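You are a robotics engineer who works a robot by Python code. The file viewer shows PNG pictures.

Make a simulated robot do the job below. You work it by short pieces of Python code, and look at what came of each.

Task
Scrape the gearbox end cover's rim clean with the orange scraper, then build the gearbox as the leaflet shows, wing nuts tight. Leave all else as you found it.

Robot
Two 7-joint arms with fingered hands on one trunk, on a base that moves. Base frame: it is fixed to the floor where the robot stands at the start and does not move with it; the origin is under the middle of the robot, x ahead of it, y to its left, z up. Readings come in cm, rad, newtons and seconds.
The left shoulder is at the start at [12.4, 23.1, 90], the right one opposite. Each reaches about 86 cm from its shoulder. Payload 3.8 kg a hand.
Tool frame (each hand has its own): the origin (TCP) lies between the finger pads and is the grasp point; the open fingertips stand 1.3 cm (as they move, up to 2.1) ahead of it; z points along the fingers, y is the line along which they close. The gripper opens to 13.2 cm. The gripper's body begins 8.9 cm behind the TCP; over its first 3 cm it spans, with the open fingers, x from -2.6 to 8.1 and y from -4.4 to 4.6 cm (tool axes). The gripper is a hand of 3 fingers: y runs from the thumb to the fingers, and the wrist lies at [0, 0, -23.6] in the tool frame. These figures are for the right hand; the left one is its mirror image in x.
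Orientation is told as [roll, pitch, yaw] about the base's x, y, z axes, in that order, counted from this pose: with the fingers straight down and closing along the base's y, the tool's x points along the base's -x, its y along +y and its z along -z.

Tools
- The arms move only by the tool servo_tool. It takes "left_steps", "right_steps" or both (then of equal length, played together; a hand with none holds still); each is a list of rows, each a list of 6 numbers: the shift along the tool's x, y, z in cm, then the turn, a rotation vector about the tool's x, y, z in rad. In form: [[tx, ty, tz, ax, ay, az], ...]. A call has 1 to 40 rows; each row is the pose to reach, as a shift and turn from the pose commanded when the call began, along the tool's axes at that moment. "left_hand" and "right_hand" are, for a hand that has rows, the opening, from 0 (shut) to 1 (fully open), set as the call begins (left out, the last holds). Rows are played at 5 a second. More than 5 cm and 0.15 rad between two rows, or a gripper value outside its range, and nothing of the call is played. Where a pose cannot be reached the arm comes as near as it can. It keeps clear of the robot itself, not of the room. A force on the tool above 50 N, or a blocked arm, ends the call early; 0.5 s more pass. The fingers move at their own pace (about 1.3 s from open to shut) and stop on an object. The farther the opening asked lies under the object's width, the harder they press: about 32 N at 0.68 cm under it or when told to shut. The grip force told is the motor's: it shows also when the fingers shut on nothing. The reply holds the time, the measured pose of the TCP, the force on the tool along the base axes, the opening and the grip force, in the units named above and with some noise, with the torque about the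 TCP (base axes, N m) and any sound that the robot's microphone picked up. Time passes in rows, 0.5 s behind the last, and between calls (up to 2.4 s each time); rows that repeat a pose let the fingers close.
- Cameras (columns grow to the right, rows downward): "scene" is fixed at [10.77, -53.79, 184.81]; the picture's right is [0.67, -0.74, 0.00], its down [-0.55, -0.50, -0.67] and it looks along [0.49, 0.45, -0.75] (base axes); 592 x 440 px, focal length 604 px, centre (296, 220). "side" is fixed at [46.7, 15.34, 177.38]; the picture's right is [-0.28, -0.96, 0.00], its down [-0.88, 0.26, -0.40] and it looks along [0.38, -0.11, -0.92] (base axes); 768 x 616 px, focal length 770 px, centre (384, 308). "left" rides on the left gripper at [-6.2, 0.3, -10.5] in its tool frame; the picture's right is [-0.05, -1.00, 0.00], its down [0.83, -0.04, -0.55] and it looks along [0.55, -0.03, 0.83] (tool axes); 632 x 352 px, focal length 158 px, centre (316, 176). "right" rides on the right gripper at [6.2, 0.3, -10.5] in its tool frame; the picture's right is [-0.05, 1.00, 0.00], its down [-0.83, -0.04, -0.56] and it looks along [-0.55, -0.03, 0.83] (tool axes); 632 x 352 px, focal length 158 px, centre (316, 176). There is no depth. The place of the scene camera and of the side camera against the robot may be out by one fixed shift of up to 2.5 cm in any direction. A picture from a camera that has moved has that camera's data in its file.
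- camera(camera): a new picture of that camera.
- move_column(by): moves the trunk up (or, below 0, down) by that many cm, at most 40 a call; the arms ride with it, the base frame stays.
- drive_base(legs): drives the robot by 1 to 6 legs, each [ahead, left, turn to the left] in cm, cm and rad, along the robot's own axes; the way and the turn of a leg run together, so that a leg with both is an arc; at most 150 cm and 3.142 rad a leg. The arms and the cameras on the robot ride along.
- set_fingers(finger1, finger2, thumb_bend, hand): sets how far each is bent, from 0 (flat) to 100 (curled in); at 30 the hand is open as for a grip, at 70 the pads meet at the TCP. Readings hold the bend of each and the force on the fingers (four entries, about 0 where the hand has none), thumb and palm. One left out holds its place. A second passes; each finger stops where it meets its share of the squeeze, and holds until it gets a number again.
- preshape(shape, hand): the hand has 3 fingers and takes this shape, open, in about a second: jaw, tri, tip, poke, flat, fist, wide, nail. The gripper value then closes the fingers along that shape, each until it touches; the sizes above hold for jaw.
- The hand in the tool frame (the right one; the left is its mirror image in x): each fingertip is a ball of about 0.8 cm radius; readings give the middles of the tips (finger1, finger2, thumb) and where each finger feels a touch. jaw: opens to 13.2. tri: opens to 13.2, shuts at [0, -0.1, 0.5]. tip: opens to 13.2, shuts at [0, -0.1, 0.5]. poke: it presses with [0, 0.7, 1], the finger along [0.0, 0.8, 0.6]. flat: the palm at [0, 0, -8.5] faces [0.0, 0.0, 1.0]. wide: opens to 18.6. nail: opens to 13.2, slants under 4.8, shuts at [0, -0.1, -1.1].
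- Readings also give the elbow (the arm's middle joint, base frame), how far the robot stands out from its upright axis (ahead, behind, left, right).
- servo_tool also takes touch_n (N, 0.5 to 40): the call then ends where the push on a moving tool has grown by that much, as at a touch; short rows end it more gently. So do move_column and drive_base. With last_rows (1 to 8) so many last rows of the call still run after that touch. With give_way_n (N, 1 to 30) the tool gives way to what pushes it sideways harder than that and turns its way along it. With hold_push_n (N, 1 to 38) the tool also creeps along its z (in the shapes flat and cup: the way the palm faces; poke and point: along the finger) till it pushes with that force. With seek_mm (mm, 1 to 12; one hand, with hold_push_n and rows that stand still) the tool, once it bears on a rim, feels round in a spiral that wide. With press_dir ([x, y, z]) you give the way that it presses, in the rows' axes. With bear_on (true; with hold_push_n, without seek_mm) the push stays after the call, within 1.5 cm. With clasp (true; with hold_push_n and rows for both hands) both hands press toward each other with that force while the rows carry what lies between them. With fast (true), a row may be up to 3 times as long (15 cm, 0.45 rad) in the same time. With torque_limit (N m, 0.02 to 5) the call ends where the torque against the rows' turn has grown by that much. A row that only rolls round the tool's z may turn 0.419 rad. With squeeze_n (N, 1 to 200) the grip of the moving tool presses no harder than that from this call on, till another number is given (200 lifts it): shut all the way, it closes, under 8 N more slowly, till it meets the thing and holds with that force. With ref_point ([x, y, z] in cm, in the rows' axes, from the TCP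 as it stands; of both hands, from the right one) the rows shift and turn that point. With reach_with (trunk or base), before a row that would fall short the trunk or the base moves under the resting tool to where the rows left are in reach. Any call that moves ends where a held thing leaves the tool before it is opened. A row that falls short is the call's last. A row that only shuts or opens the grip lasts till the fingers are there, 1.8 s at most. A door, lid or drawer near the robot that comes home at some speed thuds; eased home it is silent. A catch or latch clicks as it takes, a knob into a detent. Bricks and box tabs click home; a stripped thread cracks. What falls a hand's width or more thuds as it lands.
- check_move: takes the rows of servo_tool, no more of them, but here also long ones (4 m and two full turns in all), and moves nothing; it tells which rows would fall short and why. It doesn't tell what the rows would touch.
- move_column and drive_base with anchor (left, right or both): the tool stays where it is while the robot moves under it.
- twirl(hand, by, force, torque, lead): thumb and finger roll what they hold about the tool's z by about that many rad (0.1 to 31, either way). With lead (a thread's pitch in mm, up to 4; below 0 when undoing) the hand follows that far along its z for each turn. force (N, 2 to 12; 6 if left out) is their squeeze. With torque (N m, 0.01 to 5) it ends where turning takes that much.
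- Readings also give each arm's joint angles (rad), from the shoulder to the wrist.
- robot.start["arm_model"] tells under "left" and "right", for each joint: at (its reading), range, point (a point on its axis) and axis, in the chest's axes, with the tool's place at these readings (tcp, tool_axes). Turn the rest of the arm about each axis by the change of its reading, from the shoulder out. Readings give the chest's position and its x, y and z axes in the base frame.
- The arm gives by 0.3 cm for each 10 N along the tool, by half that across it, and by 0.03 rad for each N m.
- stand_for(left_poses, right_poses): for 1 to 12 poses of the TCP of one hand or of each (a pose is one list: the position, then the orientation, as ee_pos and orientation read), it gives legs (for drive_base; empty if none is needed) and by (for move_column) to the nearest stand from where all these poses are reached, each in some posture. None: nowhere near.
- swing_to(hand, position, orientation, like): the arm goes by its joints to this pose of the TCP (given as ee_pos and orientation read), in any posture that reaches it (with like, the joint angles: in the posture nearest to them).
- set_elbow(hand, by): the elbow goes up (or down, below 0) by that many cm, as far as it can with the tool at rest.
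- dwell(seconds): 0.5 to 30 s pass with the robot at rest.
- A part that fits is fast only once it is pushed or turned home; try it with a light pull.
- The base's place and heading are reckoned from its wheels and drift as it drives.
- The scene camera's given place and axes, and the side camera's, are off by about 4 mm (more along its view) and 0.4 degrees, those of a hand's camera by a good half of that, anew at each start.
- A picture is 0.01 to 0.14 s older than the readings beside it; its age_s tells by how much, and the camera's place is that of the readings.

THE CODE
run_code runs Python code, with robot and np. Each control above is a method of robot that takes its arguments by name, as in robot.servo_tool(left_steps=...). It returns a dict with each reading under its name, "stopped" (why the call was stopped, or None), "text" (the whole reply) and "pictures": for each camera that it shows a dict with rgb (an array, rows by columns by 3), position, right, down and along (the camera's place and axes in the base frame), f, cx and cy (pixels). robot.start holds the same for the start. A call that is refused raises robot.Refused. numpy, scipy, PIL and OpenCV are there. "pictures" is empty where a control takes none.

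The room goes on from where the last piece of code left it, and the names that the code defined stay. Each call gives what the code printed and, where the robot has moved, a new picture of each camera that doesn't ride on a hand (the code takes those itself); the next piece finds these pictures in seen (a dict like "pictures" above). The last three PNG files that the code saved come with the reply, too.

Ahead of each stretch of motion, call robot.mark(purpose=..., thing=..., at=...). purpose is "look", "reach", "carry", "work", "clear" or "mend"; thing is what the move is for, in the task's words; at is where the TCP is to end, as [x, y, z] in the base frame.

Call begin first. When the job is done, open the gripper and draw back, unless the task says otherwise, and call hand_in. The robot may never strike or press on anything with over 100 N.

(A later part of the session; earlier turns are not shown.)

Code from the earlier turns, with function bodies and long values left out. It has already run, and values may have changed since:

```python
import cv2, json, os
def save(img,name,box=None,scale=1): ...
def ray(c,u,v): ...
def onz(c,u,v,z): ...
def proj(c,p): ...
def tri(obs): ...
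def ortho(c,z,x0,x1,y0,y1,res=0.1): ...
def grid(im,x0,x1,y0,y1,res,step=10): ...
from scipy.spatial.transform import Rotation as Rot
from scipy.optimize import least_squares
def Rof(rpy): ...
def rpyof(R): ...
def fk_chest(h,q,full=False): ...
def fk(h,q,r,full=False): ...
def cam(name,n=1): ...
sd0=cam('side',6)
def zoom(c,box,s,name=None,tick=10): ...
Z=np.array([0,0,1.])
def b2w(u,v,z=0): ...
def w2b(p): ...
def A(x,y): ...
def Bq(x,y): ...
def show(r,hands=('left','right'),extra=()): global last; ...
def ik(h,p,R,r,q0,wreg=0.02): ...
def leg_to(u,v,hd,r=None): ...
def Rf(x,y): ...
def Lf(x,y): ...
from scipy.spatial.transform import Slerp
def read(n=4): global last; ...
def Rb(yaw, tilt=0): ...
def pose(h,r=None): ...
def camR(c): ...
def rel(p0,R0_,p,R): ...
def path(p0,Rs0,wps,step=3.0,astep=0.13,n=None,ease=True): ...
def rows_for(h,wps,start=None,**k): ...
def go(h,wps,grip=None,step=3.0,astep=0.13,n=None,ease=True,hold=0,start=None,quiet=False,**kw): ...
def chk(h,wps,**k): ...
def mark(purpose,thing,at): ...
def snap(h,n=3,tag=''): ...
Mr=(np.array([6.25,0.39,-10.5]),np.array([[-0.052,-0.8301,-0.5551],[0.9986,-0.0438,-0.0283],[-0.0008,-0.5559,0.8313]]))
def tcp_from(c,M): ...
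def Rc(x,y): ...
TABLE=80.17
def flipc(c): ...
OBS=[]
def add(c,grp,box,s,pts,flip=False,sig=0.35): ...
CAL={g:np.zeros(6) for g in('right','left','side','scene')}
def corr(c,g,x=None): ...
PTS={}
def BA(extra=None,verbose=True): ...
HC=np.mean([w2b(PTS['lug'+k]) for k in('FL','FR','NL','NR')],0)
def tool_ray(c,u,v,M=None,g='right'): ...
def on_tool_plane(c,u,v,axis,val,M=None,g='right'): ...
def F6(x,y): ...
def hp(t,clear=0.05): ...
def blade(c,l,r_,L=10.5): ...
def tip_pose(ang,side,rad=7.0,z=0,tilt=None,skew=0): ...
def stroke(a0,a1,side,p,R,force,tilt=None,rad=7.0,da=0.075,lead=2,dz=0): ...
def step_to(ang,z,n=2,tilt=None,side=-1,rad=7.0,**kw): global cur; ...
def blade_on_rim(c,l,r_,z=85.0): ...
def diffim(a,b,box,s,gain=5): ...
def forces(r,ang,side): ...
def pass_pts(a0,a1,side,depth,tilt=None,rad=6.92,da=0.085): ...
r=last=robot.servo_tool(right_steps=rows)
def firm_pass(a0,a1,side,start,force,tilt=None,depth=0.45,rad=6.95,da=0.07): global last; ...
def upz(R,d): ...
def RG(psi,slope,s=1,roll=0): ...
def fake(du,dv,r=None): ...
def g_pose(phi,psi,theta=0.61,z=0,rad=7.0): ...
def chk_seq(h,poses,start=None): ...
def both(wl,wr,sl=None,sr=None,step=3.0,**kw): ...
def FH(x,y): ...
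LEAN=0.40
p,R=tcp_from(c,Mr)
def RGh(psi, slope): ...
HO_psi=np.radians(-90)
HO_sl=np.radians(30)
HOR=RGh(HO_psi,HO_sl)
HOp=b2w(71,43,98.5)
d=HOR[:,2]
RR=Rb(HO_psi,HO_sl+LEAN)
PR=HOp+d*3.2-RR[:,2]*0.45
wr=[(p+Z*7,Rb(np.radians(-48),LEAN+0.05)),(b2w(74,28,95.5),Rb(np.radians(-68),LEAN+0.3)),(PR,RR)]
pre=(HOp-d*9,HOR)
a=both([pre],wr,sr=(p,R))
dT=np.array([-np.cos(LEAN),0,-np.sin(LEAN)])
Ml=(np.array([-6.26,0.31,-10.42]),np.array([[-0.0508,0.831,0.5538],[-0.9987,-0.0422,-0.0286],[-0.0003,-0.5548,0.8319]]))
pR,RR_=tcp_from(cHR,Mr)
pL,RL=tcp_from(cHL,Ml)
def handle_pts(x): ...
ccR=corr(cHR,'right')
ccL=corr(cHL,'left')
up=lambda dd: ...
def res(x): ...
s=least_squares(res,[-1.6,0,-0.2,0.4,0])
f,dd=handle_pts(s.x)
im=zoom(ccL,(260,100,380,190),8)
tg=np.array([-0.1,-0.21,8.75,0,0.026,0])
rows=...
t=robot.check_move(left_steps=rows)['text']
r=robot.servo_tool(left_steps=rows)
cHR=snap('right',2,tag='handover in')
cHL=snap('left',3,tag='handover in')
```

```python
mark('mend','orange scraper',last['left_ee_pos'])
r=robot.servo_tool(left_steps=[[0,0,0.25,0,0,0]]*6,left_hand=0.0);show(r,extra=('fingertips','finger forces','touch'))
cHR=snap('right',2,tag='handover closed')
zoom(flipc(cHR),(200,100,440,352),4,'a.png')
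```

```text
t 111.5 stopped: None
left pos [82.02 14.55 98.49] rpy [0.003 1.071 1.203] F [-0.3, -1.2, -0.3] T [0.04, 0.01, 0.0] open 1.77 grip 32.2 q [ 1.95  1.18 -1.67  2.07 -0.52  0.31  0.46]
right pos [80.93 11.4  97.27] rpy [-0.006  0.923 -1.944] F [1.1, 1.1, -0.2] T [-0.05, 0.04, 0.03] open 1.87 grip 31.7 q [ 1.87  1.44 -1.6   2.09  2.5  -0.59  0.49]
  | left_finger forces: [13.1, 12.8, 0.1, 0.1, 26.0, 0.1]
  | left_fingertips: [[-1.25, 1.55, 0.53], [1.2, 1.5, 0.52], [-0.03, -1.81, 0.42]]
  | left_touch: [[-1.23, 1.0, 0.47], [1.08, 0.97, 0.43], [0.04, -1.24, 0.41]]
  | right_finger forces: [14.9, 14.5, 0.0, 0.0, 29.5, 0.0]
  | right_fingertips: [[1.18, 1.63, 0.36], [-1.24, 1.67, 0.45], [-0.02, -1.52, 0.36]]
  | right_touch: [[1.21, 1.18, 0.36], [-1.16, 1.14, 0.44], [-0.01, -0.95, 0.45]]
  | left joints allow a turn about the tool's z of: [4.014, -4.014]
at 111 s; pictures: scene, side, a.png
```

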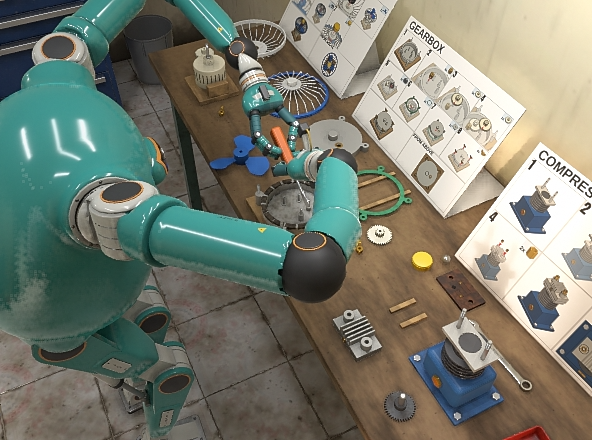

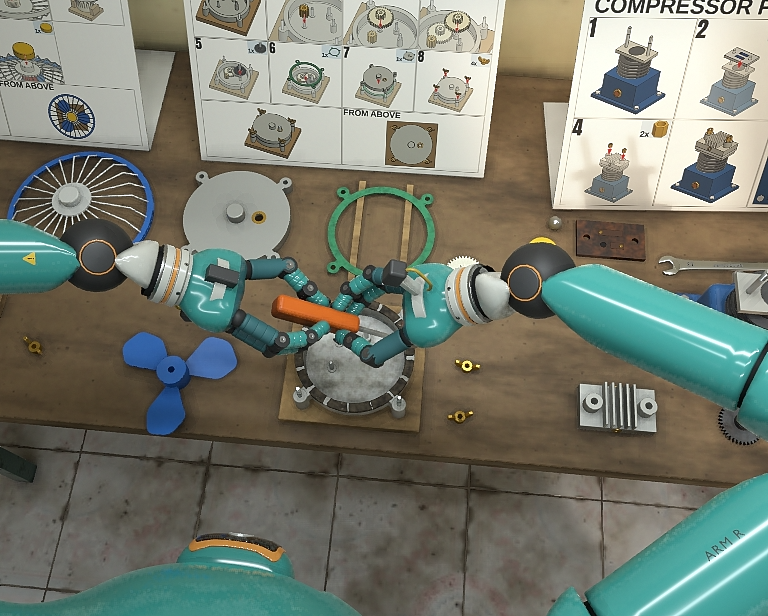

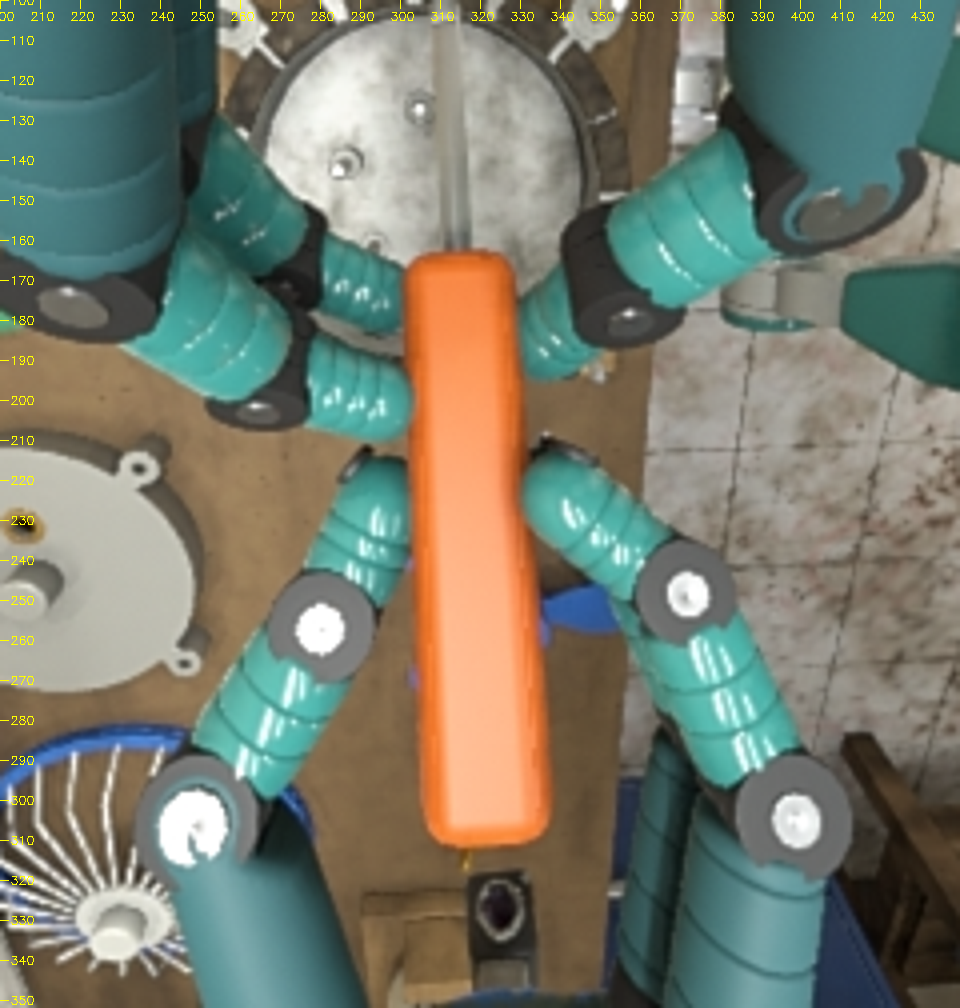

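```python
pR,RR_=tcp_from(cHR,Mr)
mark('clear','orange scraper',pR+Z*4)
r=go('right',[(pR+Z*0.01,RR_),(pR-RR_[:,2]*3.0+Z*3.0,RR_)],grip=0.36,n=5,start=(pR,RR_))
c=snap('left',3,tag='G held');pL,RL=tcp_from(c,Ml)
zoom(c,(280,90,360,230),5,'a.png')
tipG=np.array([0.1,-0.13,13.15])
def g_pose(phi,psi,slope=0.785,z=0,rad=7.0):
    R_=RG(psi,slope,1);tip=b2w(HC[0]+rad*np.cos(phi),HC[1]+rad*np.sin(phi),HC[2]+z)
    return tip-R_@tipG,R_
PH0=np.radians(152)
pe,Re=g_pose(PH0,PH0+np.pi/2,z=1.5)
Rm=Slerp([0,1],Rot.from_matrix([RL,Re]))(0.6).as_matrix()
wl=[(b2w(68.5,38,91)-Rm@tipG,Rm),(pe+Z*2.6,Re),(pe,Re)]
p1,R1=pose('right')
wr=[(b2w(70,22,104),Rb(np.radians(-45),0.45)),(b2w(68,14,101),Rb(np.radians(0),0.0))]
a=both(wl,wr,sl=(pL,RL))
for x,y in path(pL,RL,wl): print(w2b(x),w2b(x+y@tipG))
print(robot.check_move(**a)['text'])
```

```text
t 113.0 stopped: None
right pos [ 80.15   9.12 102.21] rpy [-0.006  0.923 -1.944] F [-0.2, -0.6, -0.8] T [-0.01, 0.02, 0.0] open 4.75 grip 0.1 q [ 1.94  1.53 -1.56  2.08  2.57 -0.73  0.49]
  | right_bend: [56.0, 56.0, 56.0]
  | right_finger forces: [0.1, 0.0, 0.0, 0.0, 0.0, 0.0]
  | right_fingertips: [[1.2, 3.19, 0.51], [-1.11, 3.22, 0.54], [-0.01, -3.35, 0.37]]
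  | right joints allow a turn about the tool's z of: [2.793, -3.84]
  bench [ 71.5   37.36 102.21] rows 5
[71.54 43.37 98.39] [71.46 31.77 92.19]
[71.77 43.85 98.36] [71.32 32.24 92.21]
[72.03 44.47 98.34] [71.09 32.88 92.19]
[72.24 45.08 98.31] [70.82 33.56 92.14]
[72.4  45.66 98.29] [70.51 34.25 92.04]
[72.52 46.23 98.27] [70.17 34.96 91.91]
[72.57 46.77 98.25] [69.8  35.69 91.73]
[72.56 47.29 98.24] [69.4  36.44 91.53]
[72.5  47.79 98.23] [68.98 37.19 91.29]
[72.36 48.26 98.22] [68.54 37.94 91.02]
[72.12 48.76 98.21] [68.04 38.74 90.73]
[71.79 49.31 98.21] [67.5  39.61 90.42]
[71.41 49.85 98.21] [66.97 40.49 90.1 ]
[71.05 50.33 98.21] [66.53 41.32 89.76]
[70.77 50.68 98.2 ] [66.22 42.02 89.41]
[70.64 50.84 98.2 ] [66.12 42.53 89.06]
[70.63 50.85 96.89] [66.13 42.6  87.69]
[70.63 50.85 95.59] [66.13 42.6  86.39]
every row is in reach
left fingertips at the last pose, as now bent (base frame): [[85.5, 21.6, 94.1], [83.8, 23.4, 94.1], [83.0, 21.1, 96.6]]
right fingertips at the last pose, as now bent (base frame): [[68.4, -7.8, 100.4], [70.6, -8.7, 100.4], [67.1, -14.3, 100.5]]
at 113 s; pictures: scene, side, a.png
```

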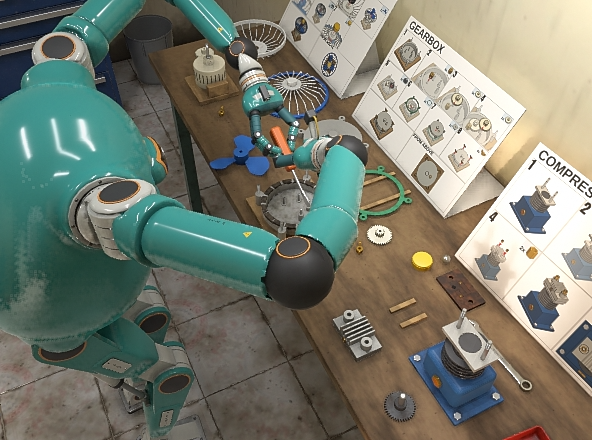

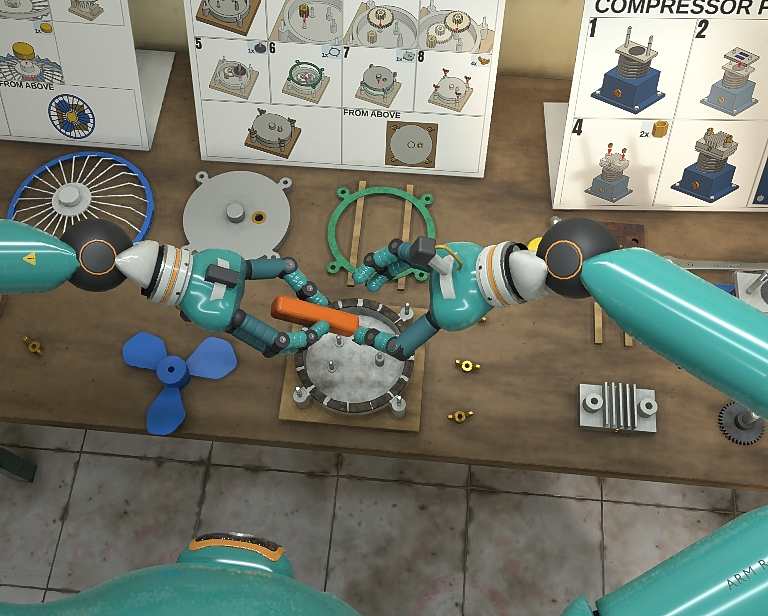

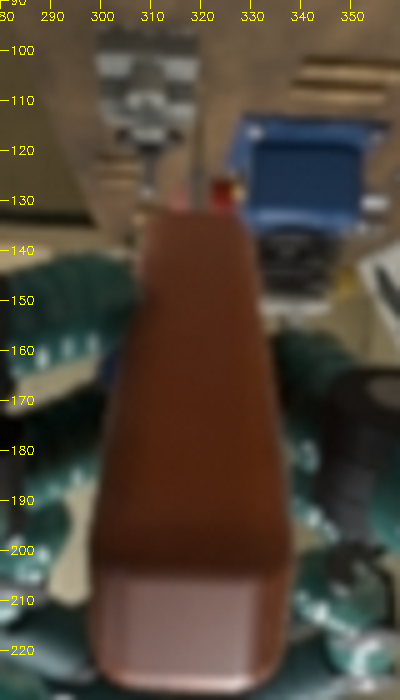

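```python
wr=[(b2w(70,23,103),Rb(np.radians(-45),0.45)),(b2w(69,16,97),Rb(np.radians(0),0.0))]
a=both(wl,wr,sl=(pL,RL))
mark('carry','orange scraper',pe)
r=robot.servo_tool(**a);show(r,extra=('fingertips','elbow'))
cL=snap('left',4,tag='G over rim');cR=snap('right',3,tag='watch');pL,RL=tcp_from(cL,Ml);print(w2b(pL+RL@tipG),w2b(pe+Re@tipG))
zoom(cL,(240,20,400,180),5,'a.png');zoom(flipc(cR),(0,100,260,320),5,'b.png');s1=cam('side',3);zoom(s1,(270,340,390,440),8,'c.png')
```

```text
t 117.0 stopped: None
left pos [84.06 22.03 95.42] rpy [-0.795 -0.004 -0.855] F [0.7, -0.1, 0.1] T [0.0, -0.03, -0.01] open 1.82 grip 32.1 q [ 1.66  1.11 -1.22  1.8  -0.85  1.14 -1.18]
right pos [69.99 -9.87 97.07] rpy [ 0.001  0.    -0.373] F [-0.8, -1.0, 0.6] T [0.0, 0.05, -0.03] open 4.77 grip 0.0 q [ 2.    1.67 -1.5   2.14  1.85 -1.47 -0.69]
  | left_fingertips: [[-1.2, 1.6, 0.47], [1.2, 1.5, 0.52], [0.04, -1.74, 0.35]]
  | left_elbow: [89.4, 62.16, 113.39]
  | right_fingertips: [[1.2, 3.19, 0.51], [-1.11, 3.22, 0.54], [-0.01, -3.35, 0.37]]
  | right_elbow: [42.57, -22.04, 122.64]
  | left joints allow a turn about the tool's z of: [2.094, -5.061]
  | right joints allow a turn about the tool's z of: [3.665, -2.269]
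[65.95 42.45 86.32] [66.13 42.6  86.39]
at 117 s; pictures: scene, side, a.png, b.png, c.png
```

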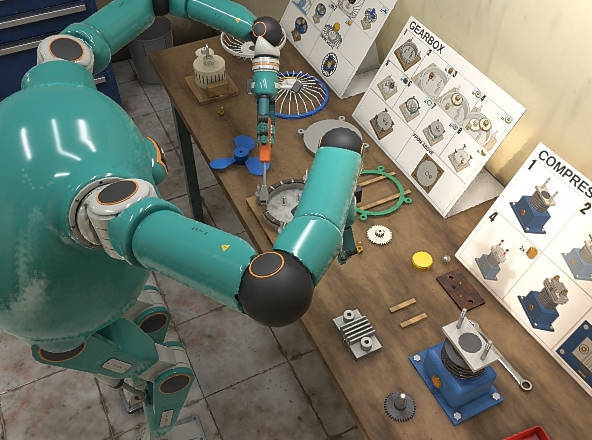

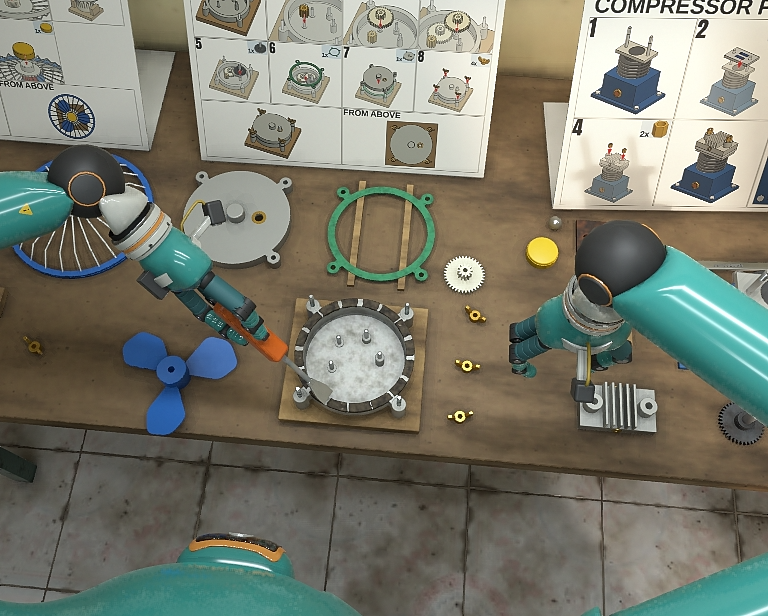

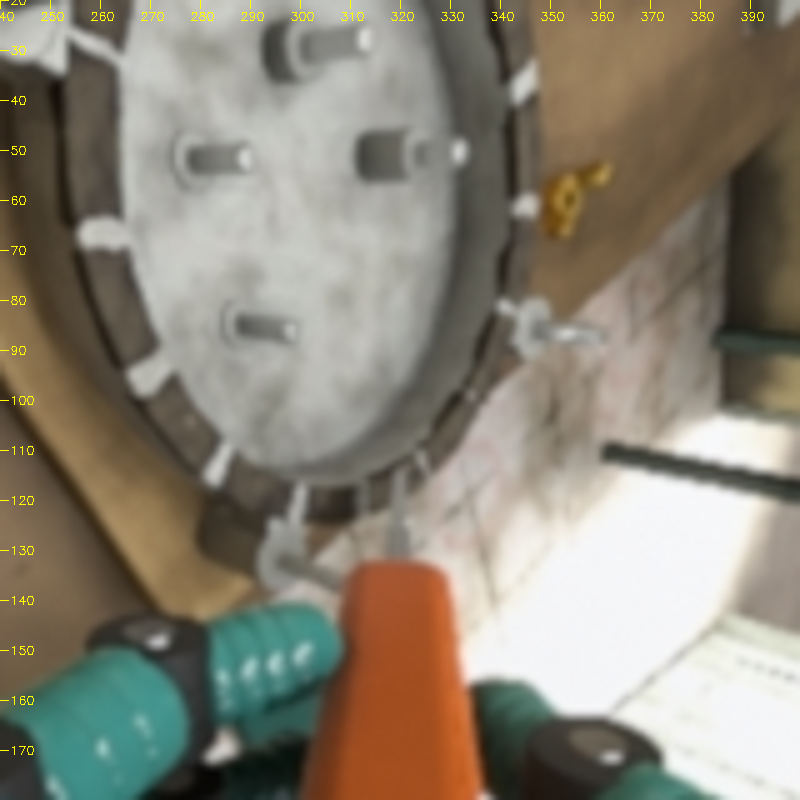

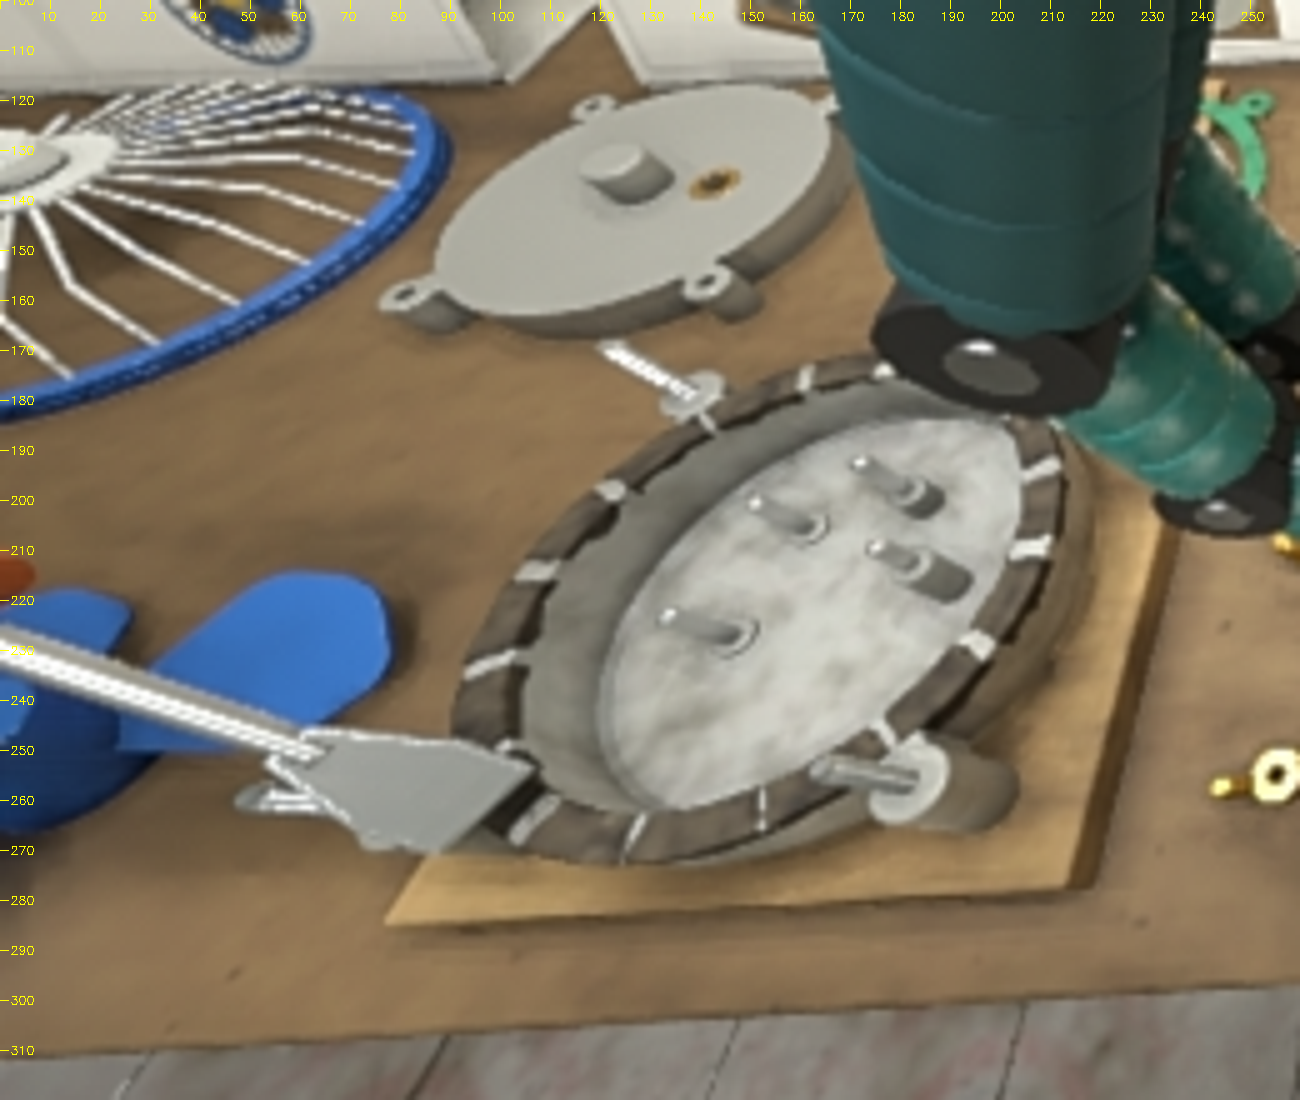

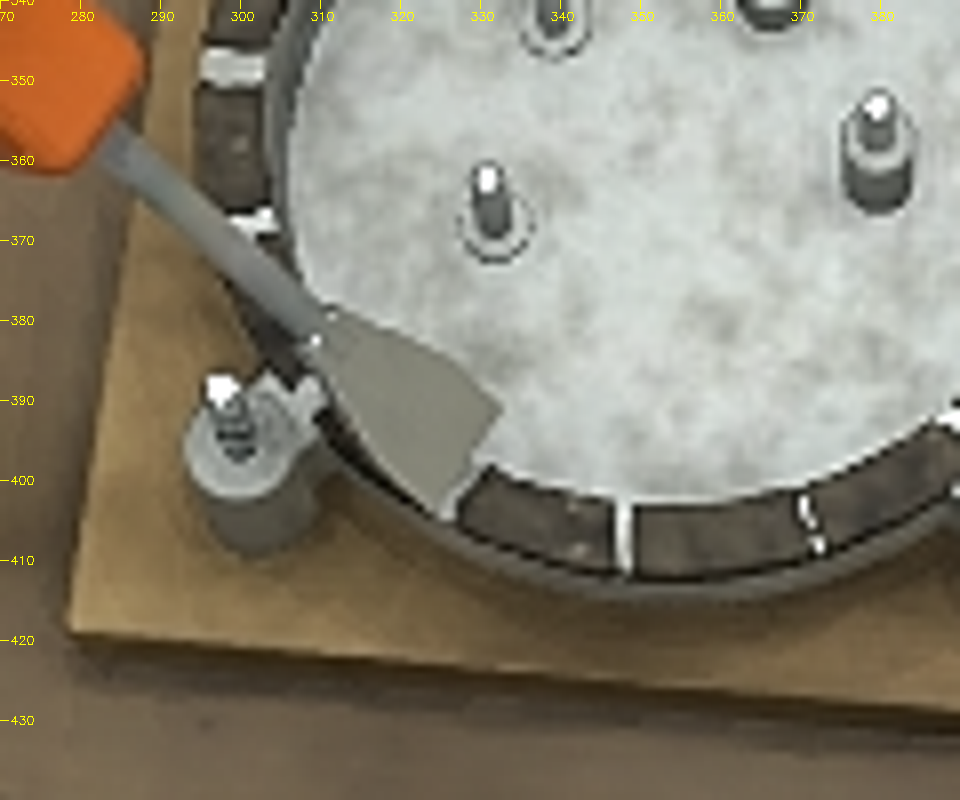

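```python
add(cL,'left',(240,20),5,{'pin1':(291,331),'pin2':(245,158),'pin3':(365,39),'pin4':(459,151),'sh1':(243,324),'sh2':(193,158),'gapL':(150,375),'studNR':(597,337),'lugNR':(533,329),'wing1':(567,200)},False,0.6)
add(cR,'right',(0,100),5,{'pin1':(667,617),'pin2':(756,503),'pin3':(860,463),'pin4':(876,548),'sh1':(737,633),'sh2':(806,522),'studNR':(821,770),'lugNR':(909,779),'studFL':(606,347),'lugFL':(693,394),'gapR':(1029,547),'gapN':(636,835),'gapL':(538,571),'bdNL':(386,923),'bdNR':(1066,888),'wing2':(1276,774),'covh':(714,183),'cvNL':(405,295),'cvNR':(706,282),'cvFL':(594,107),'gkFR':(1254,103),'studNL':(246,802)},True,0.45)
add(sd0,'side',(0,0),1,{'cvFL':(201.5,176.5)},False,0.6)
def extra(C,Q):
    return [(Q[k][2]-(TABLE+1.5))/0.08 for k in('bdNL','bdNR','bdFR')]
BA(extra)
HC=np.mean([w2b(PTS['lug'+k]) for k in('FL','FR','NL','NR')],0);print(HC)
cs=corr(s1,'side');cr=corr(cR,'right')
ci,e1=tri([(cs,270+502/8,340+410/8),(cr,632-530/5,352-(100+768/5))]);co,e2=tri([(cs,270+447/8,340+517/8),(cr,632-440/5,352-(100+853/5))])
print(w2b(ci),w2b(co),e1,e2,np.linalg.norm(ci-co),RL.T@(ci-pL),RL.T@(co-pL))
```

```text
right [ 0.1954 -0.3194  0.2653 -0.0009 -0.0054  0.0055] [0.059 0.052 0.066 0.001 0.001 0.003]
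left [ 0.0886  0.0321 -0.0494 -0.0044 -0.0089  0.005 ] [0.1   0.118 0.125 0.003 0.002 0.004]
side [-2.432   0.4211  1.189   0.0114  0.0086  0.002 ] [0.466 0.357 0.209 0.004 0.005 0.003]
scene [-1.2023 -1.9835  1.404  -0.0055  0.0102 -0.0021] [0.637 0.755 0.4   0.006 0.005 0.003]
bdFR [80.67 30.28 81.73] [0.06 0.07 0.08]
bdNL [63.99 48.34 81.66] [0.09 0.07 0.07]
bdNR [63.82 30.52 81.73] [0.05 0.06 0.07]
covh [92.84 54.93 81.86] [0.13 0.13 0.13]
cvFL [99.17 64.41 81.48] [0.21 0.17 0.17]
cvFR [98.98 52.01 81.87] [0.51 0.13 0.68]
cvNL [86.77 64.34 81.67] [0.15 0.16 0.15]
cvNR [86.72 52.08 81.77] [0.1  0.1  0.11]
gapF [79.35 39.29 85.1 ] [0.07 0.08 0.09]
gapL [72.41 46.44 84.94] [0.07 0.07 0.09]
gapN [65.26 39.5  84.96] [0.07 0.06 0.09]
gapR [72.29 32.34 84.98] [0.06 0.06 0.09]
gearW [86.76 25.59 82.06] [0.08 0.08 0.11]
gkFL [98.62 43.65 80.96] [0.18 0.12 0.24]
gkFR [98.46 31.39 80.97] [0.13 0.11 0.16]
gkNL [86.15 43.75 81.21] [0.11 0.09 0.18]
gkNR [86.04 31.53 81.17] [0.09 0.08 0.14]
lugFL [78.51 45.37 84.91] [0.08 0.08 0.09]
lugFR [78.35 33.12 85.02] [0.09 0.07 0.16]
lugNL [66.23 45.52 84.96] [0.08 0.07 0.13]
lugNR [66.09 33.3  85.04] [0.05 0.06 0.07]
pin1 [70.94 42.2  84.72] [0.07 0.06 0.08]
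pin2 [74.5  41.63 84.59] [0.06 0.07 0.08]
pin3 [75.24 38.11 85.5 ] [0.06 0.06 0.08]
pin4 [72.25 36.14 85.81] [0.05 0.06 0.07]
sh1 [70.96 42.19 82.62] [0.07 0.06 0.08]
sh2 [74.55 41.64 82.59] [0.07 0.07 0.08]
sh3 [75.24 38.13 83.54] [0.07 0.07 0.09]
sh4 [72.22 36.13 84.41] [0.06 0.06 0.09]
studFL [78.5  45.41 87.66] [0.07 0.08 0.09]
studFR [78.39 33.15 87.76] [0.09 0.07 0.16]
studNL [66.19 45.61 87.71] [0.07 0.07 0.08]
studNR [66.02 33.32 87.75] [0.05 0.06 0.07]
wing1 [66.31 25.44 81.14] [0.05 0.05 0.09]
wing2 [73.13 24.77 81.31] [0.06 0.06 0.14]
wing3 [80.5  23.93 81.19] [0.07 0.07 0.13]
rms 5.684072636463947
  big right over rim sh4 [-1.11  0.27]
  big right over scraper lugNR [-0.17 -1.27]
  big right over scraper sh1 [-0.46 -1.51]
  big scene None studNL [-0.14 -0.91]
  big right watch pin4 [0.3  1.23]
  big right watch sh1 [1.24 0.08]
  big right watch bdNR [0.35 1.66]
  big right watch wing2 [-9.25 45.04]
  big right watch studNL [0.07 1.54]
[72.29 39.33 84.98]
[66.67 41.46 86.28] [64.91 42.1  86.44] [array([0. , 0.1]), array([-0. ,  0.1])] [array([-0. , -0.2]), array([ 0. , -0.2])] 1.8769274775146252 [-0.99 -0.49 13.56] [ 0.86 -0.78 13.63]
at 117 s; pictures: none, as the robot has not moved
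```

```python
OBS[:]=[(o[0],o[1],'wing1',*o[3:]) if (o[0] is cR and o[2]=='wing2') else o for o in OBS]
BA(extra,False);HC=np.mean([w2b(PTS['lug'+k]) for k in('FL','FR','NL','NR')],0);print(HC,CAL)
tipG=np.array([-0.05,-0.45,13.55])
def forcesL(r,psi):
    F=np.array(r['left_contact_force']);T=np.array(r['left_torque']);h=b2w(np.cos(psi),np.sin(psi));l=np.cross(Z,h)
    print(f"t {r['time']} Fn {F[2]+0.9:.1f} Ffwd {F@h:.1f} Fleft {F@l:.1f} Tpitch {T@l:.3f}",r['stopped'],r['left_fingertips'],r['left_finger forces'],r.get('left_touch'),[x for x in r['text'].split('\n') if 'heard' in x],np.array(r['left_joint angles']))
SL=0.75
pts=[g_pose(PH0+dp,PH0+dp+np.pi/2,SL,z,6.95) for dp,z in ((0,0.9),(0,0.3),(0,-0.1),(0.01,-0.5),(0.03,-0.9))]
mark('reach','end cover rim',pts[-1][0])
r=last=robot.servo_tool(left_steps=[rel(pL,RL,*x) for x in pts]);forcesL(r,PH0+np.pi/2);cur=pts[-1]
c=snap('left',2,tag='G press');zoom(c,(270,80,370,230),5,'a.png')
```

```text
[72.28 39.33 84.98] {'right': array([ 0.22, -0.33,  0.26, -0.  , -0.01,  0.01]), 'left': array([ 0.1 ,  0.04, -0.05, -0.  , -0.01,  0.  ]), 'side': array([-2.55,  0.39,  1.12,  0.01,  0.01,  0.  ]), 'scene': array([-1.11, -2.06,  1.24, -0.01,  0.01, -0.  ])}
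t 118.3 Fn 1.8 Ffwd 0.5 Fleft -0.3 Tpitch -0.162 None [[-1.2, 1.6, 0.47], [1.22, 1.56, 0.44], [0.04, -1.74, 0.35]] [15.5, 15.3, 0.1, 0.0, 31.4, 0.0] [[-1.21, 1.06, 0.53], [1.11, 1.09, 0.47], [-0.04, -1.13, 0.22]] [] [ 1.59  1.12 -1.21  1.79 -0.85  1.11 -1.22]
at 118 s; pictures: scene, side, a.png
```

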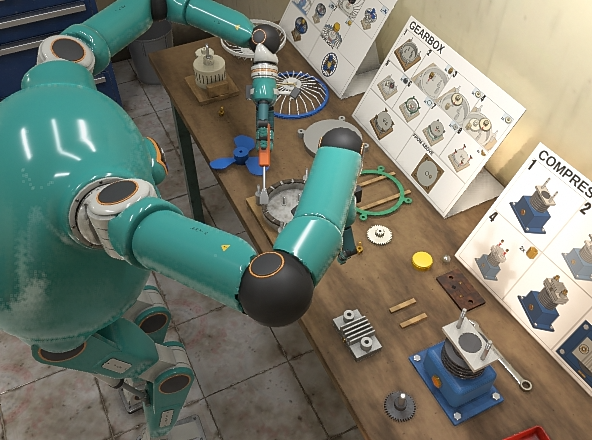

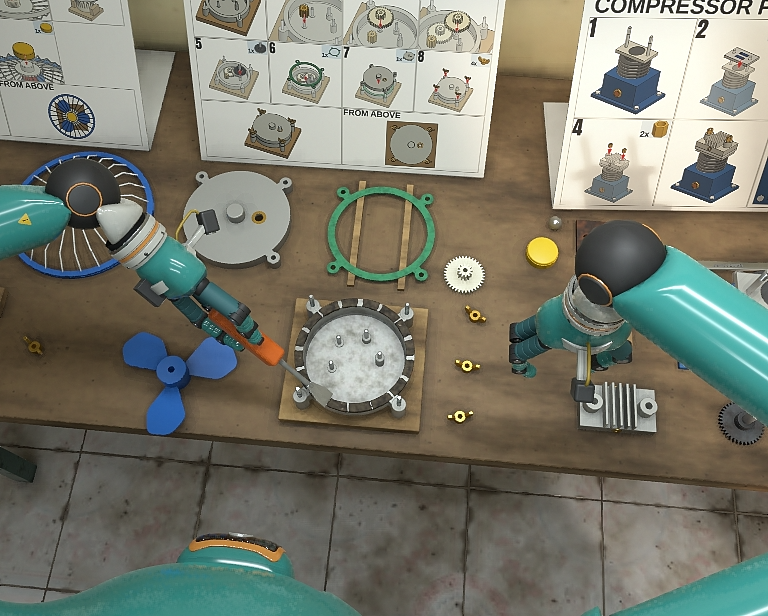

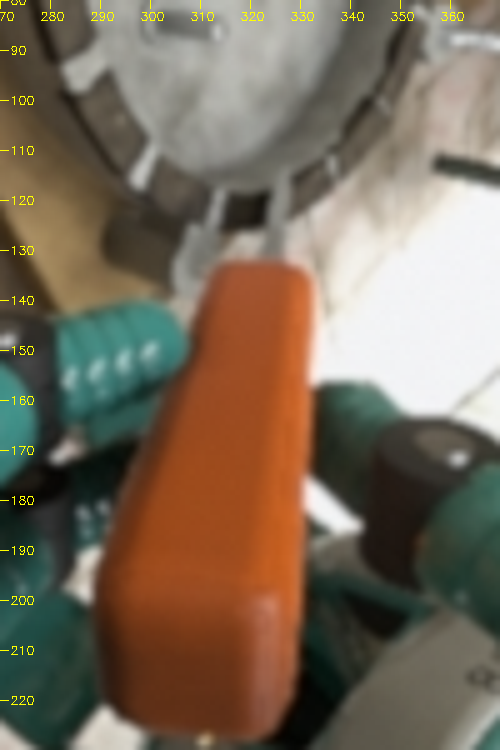

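```python
LG=13.1
def gp(phi,psi,theta,beta,z=0,rad=6.95):
    tg=np.array([-0.05,-LG*np.sin(beta),0.45+LG*np.cos(beta)])
    R_=RG(psi,theta+beta,1);tip=b2w(HC[0]+rad*np.cos(phi),HC[1]+rad*np.sin(phi),HC[2]+z)
    return tip-R_@tg,R_
ph=PH0+0.03+0.75/7   # where the deflected tip stands
pts=[gp(ph+0.1*t,PH0+0.03+0.14*t+np.pi/2,0.63-0.04*t,0.12+0.25*t) for t in np.arange(1,7)/6]
mark('work','end cover rim',pts[-1][0])
r=last=robot.servo_tool(left_steps=[rel(*cur,*x) for x in pts]);forcesL(r,ph+0.1+np.pi/2);cur=pts[-1];ph+=0.1
c=snap('left',2,tag='G seat');zoom(c,(250,80,390,260),5,'a.png')
s1=cam('side',2);zoom(s1,(250,320,390,440),7,'c.png')
```

```text
t 120.0 Fn 5.6 Ffwd -0.2 Fleft -0.5 Tpitch -0.536 None [[-1.2, 1.8, 0.61], [1.22, 1.81, 0.58], [-0.06, -1.34, 0.07]] [19.0, 18.4, 0.0, 0.0, 40.6, 0.0] [[-1.22, 1.24, 0.51], [1.09, 1.32, 0.5], [0.06, -0.91, 0.3]] [] [ 1.73  1.18 -1.32  2.   -1.07  0.99 -0.86]
at 120 s; pictures: scene, side, a.png, c.png
```

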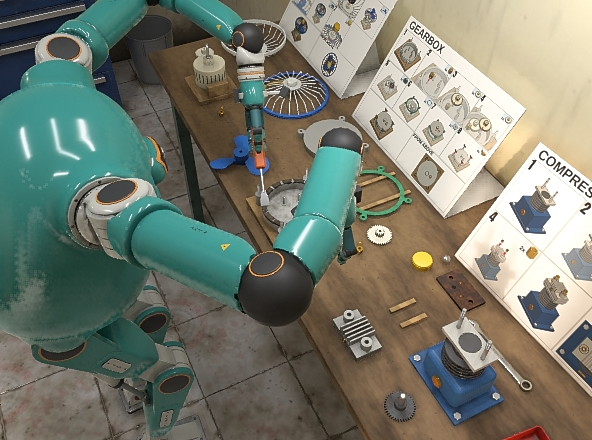

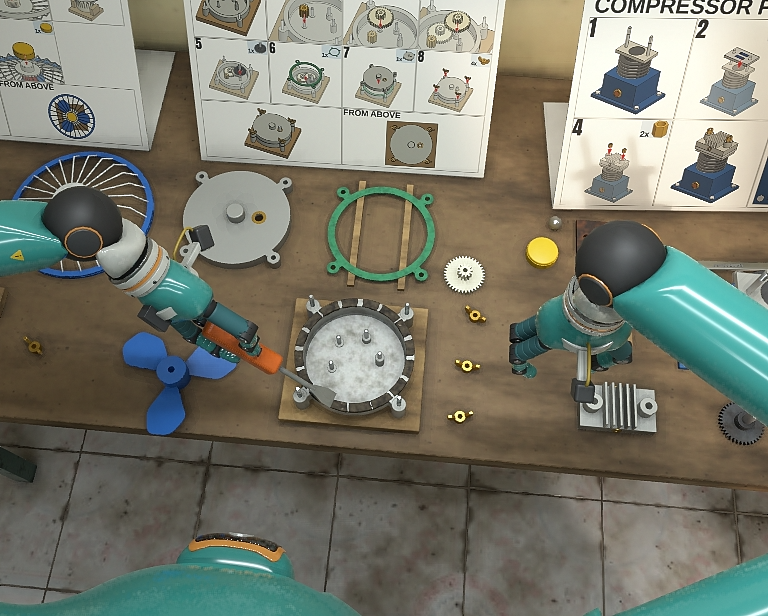

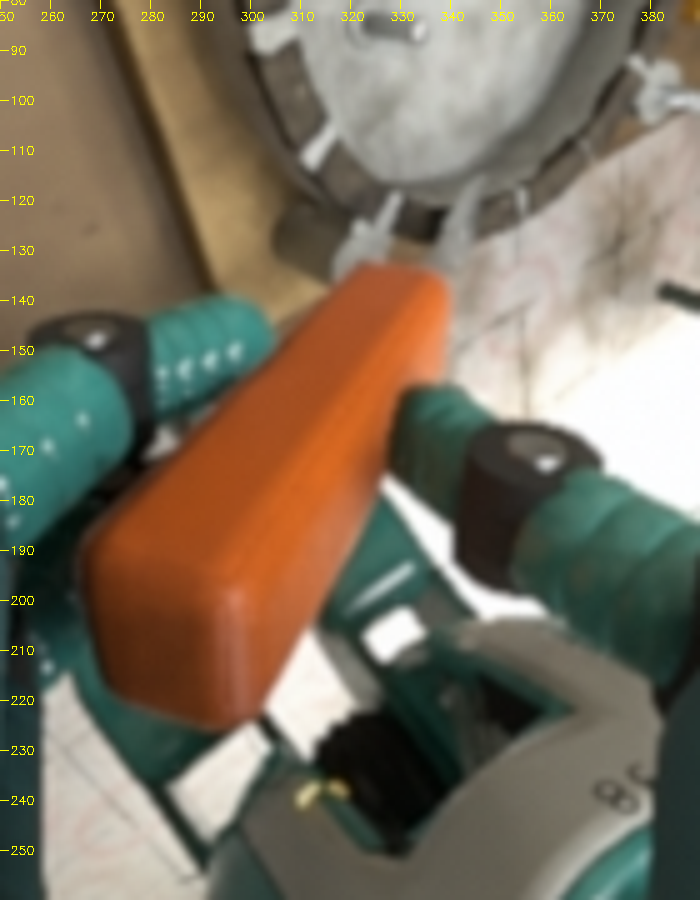

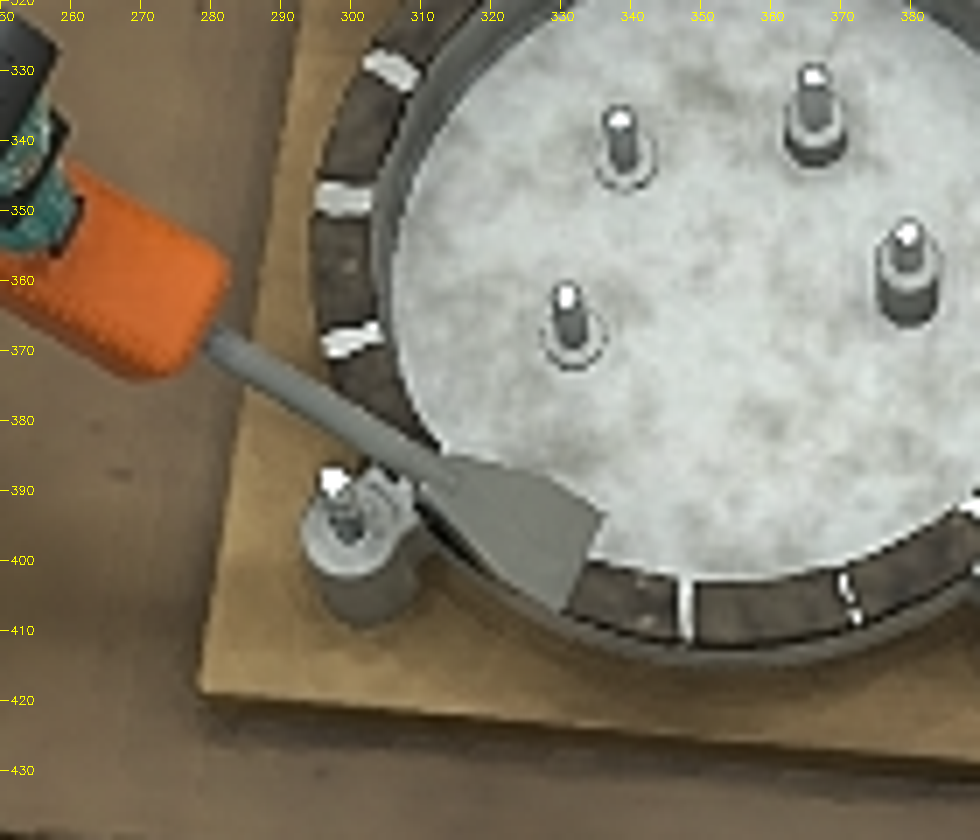

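```python
psi0=PH0+0.17+np.pi/2;sk=psi0-(ph+np.pi/2)
N=11;dphi=0.82
pts=[gp(ph+dphi*t,ph+dphi*t+np.pi/2+sk*(1-t)-0.08*t,0.59,0.37+0.03*min(1,3*t),rad=6.95+0.2*min(1,3*t)) for t in np.arange(1,N+1)/N]
rows=[rel(*cur,*x) for x in pts]
t=robot.check_move(left_steps=rows)['text'];print(t);assert 'short' not in t
mark('work','end cover rim',pts[-1][0])
r=last=robot.servo_tool(left_steps=rows);ph+=dphi;forcesL(r,ph+np.pi/2);cur=pts[-1]
c=snap('left',2,tag='G stroke');zoom(c,(250,60,390,260),4,'a.png')
s1=cam('side',2);zoom(s1,(280,340,420,440),7,'c.png')
cR=snap('right',2,tag='watch');zoom(flipc(cR),(40,160,240,300),5,'b.png')
```

```text
every row is in reach
left fingertips at the last pose, as now bent (base frame): [[74.4, 21.7, 91.2], [72.0, 21.4, 91.2], [73.4, 19.1, 93.4]]
t 123.0 Fn 3.4 Ffwd -0.5 Fleft -0.6 Tpitch -0.245 None [[-1.17, 2.08, 0.66], [1.28, 2.02, 0.74], [-0.03, -1.13, 0.07]] [17.6, 17.0, 0.0, 0.0, 36.3, 0.0] [[-1.23, 1.53, 0.47], [1.24, 1.51, 0.54], [0.03, -0.7, 0.11]] [] [ 1.05  0.37 -0.54  2.52 -2.25  2.    0.47]
at 123 s; pictures: scene, side, a.png, c.png, b.png
```

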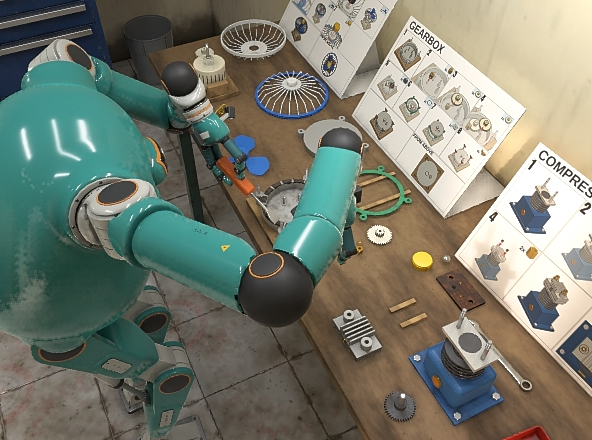

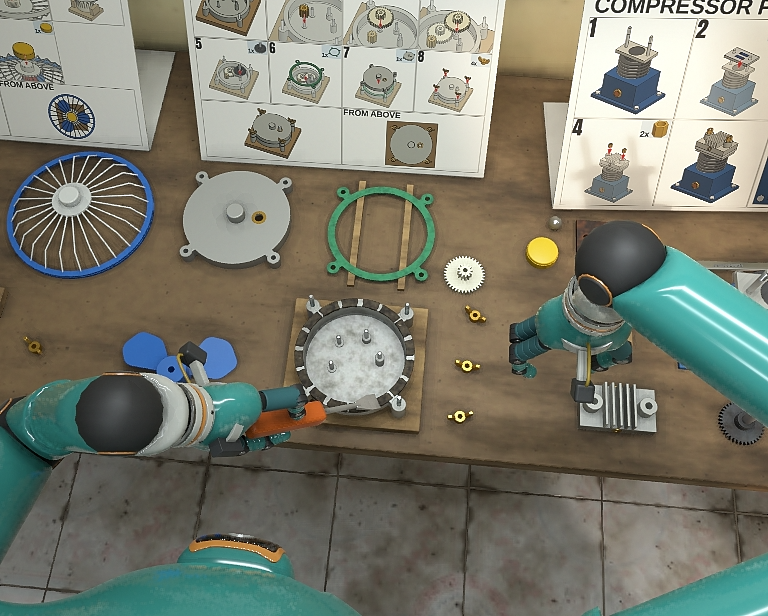

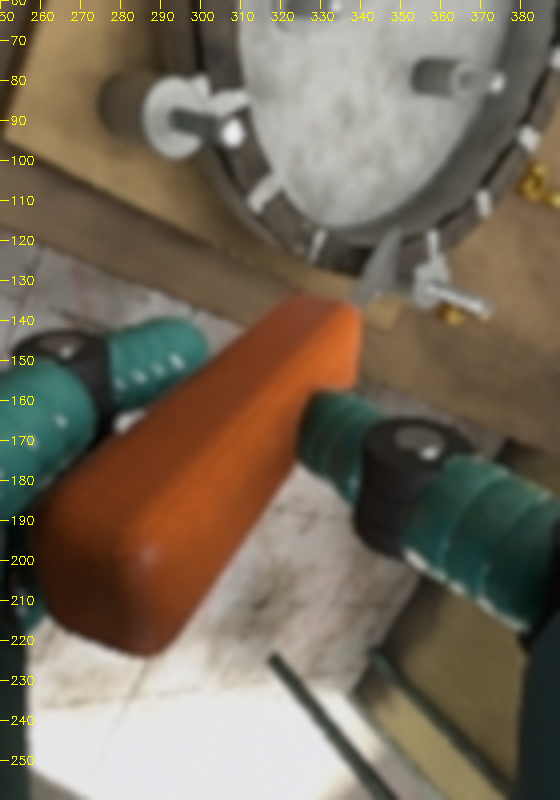

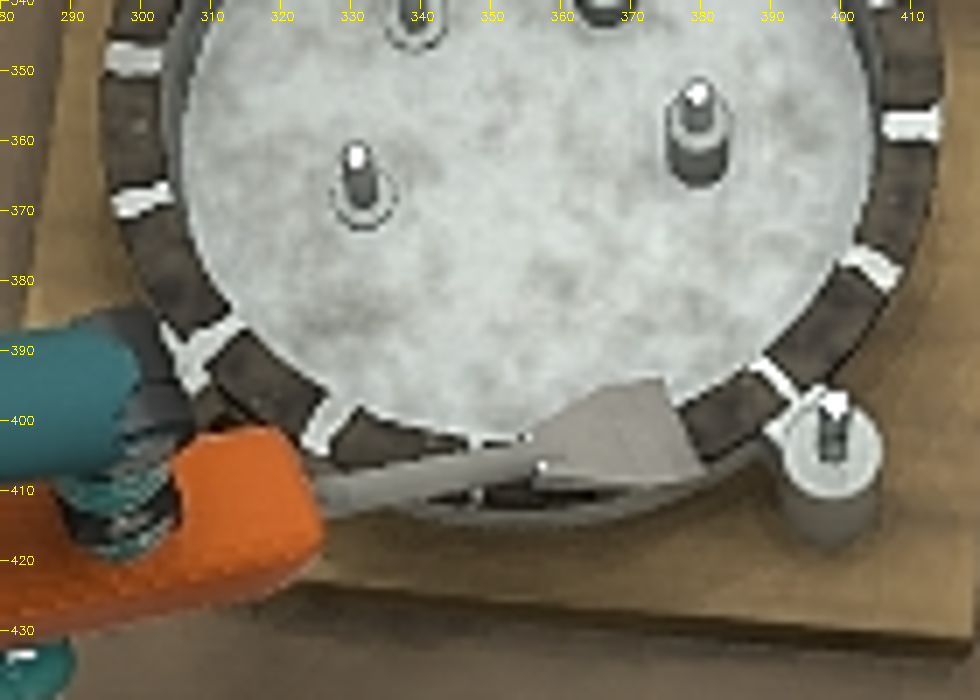

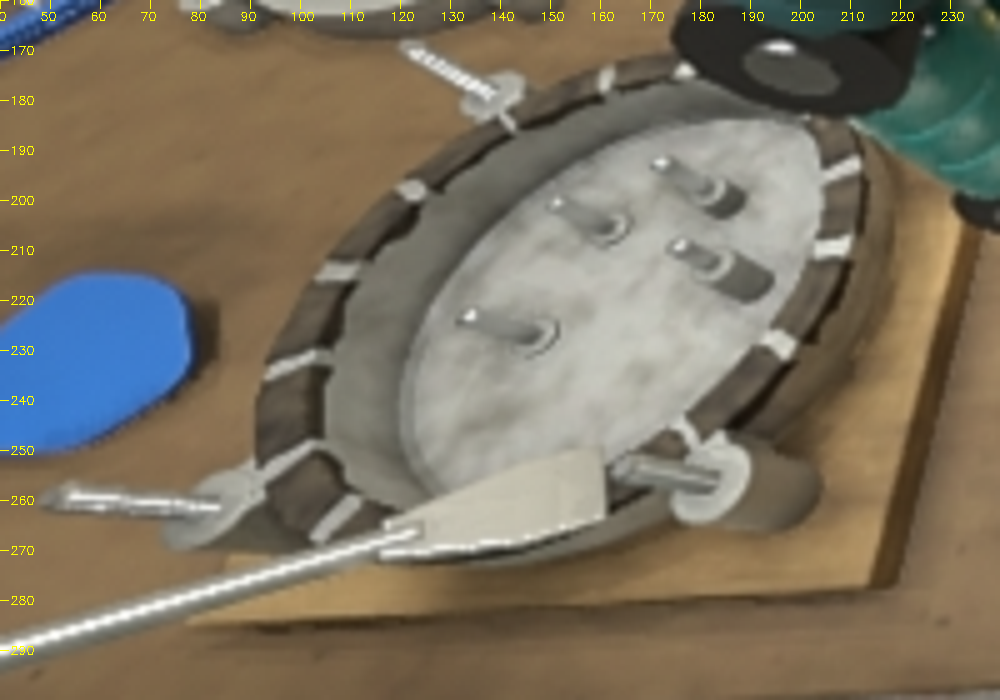

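```python
def tip_side(s1,c,pi_,po_,z=None):
    cs=corr(s1,'side');pL,RL=tcp_from(c,Ml);z=z or HC[2]+0.05
    a,b=onz(cs,*pi_,z),onz(cs,*po_,z);m=(a+b)/2;t=RL.T@(m-pL);d=m-(pL+RL@[0,0,0.45]);mb=w2b(m)-HC
    print('tipG',t,'L',np.linalg.norm(d).round(2),'beta',np.arctan2(-t[1],t[2]-0.45).round(3),'theta',np.degrees(np.arcsin(-d[2]/np.linalg.norm(d))).round(1),'phi',np.degrees(np.arctan2(mb[1],mb[0])).round(1),'rad',np.hypot(*mb[:2]).round(2),'w',np.linalg.norm(a-b).round(2))
    return t
t=tip_side(s1,c,(280+664/7,340+378/7),(280+706/7,340+480/7))
print(last['text'].split('right_ee')[0]);print(w2b(last['left_elbow']))
pL,RL=tcp_from(c,Ml);print(w2b(pL),w2b(cur[0]),Rot.from_matrix(RL.T@cur[1]).as_rotvec())
```

```text
tipG [ 0.14 -4.55 12.29] L 12.68 beta 0.367 theta 35.1 phi -150.5 rad 6.94 w 2.01
time: 123.0
left_ee_pos: [73.55, 20.35, 92.89]
left_orientation: [-0.59, -0.004, 0.119]
left_contact_force: [-0.7, 0.4, 2.5]
left_torque: [-0.25, 0.0, -0.04]
left_opening: 1.97
left_finger_force: 31.4
left_shape: jaw
left_bend: [62.0, 62.0, 65.0]
left_finger forces: [17.6, 17.0, 0.0, 0.0, 36.3, 0.0]
left_fingertips: [[-1.17, 2.08, 0.66], [1.28, 2.02, 0.74], [-0.03, -1.13, 0.07]]
left_touch: [[-1.23, 1.53, 0.47], [1.24, 1.51, 0.54], [0.03, -0.7, 0.11]]
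left_joint angles: [1.049, 0.372, -0.543, 2.519, -2.253, 1.997, 0.475]
left_elbow: [80.86, 50.13, 89.4]

[57.4  75.88 89.4 ]
[61.38 45.35 92.7 ] [60.98 45.28 92.64] [-0.01  0.   -0.  ]
at 123 s; pictures: none, as the robot has not moved
```

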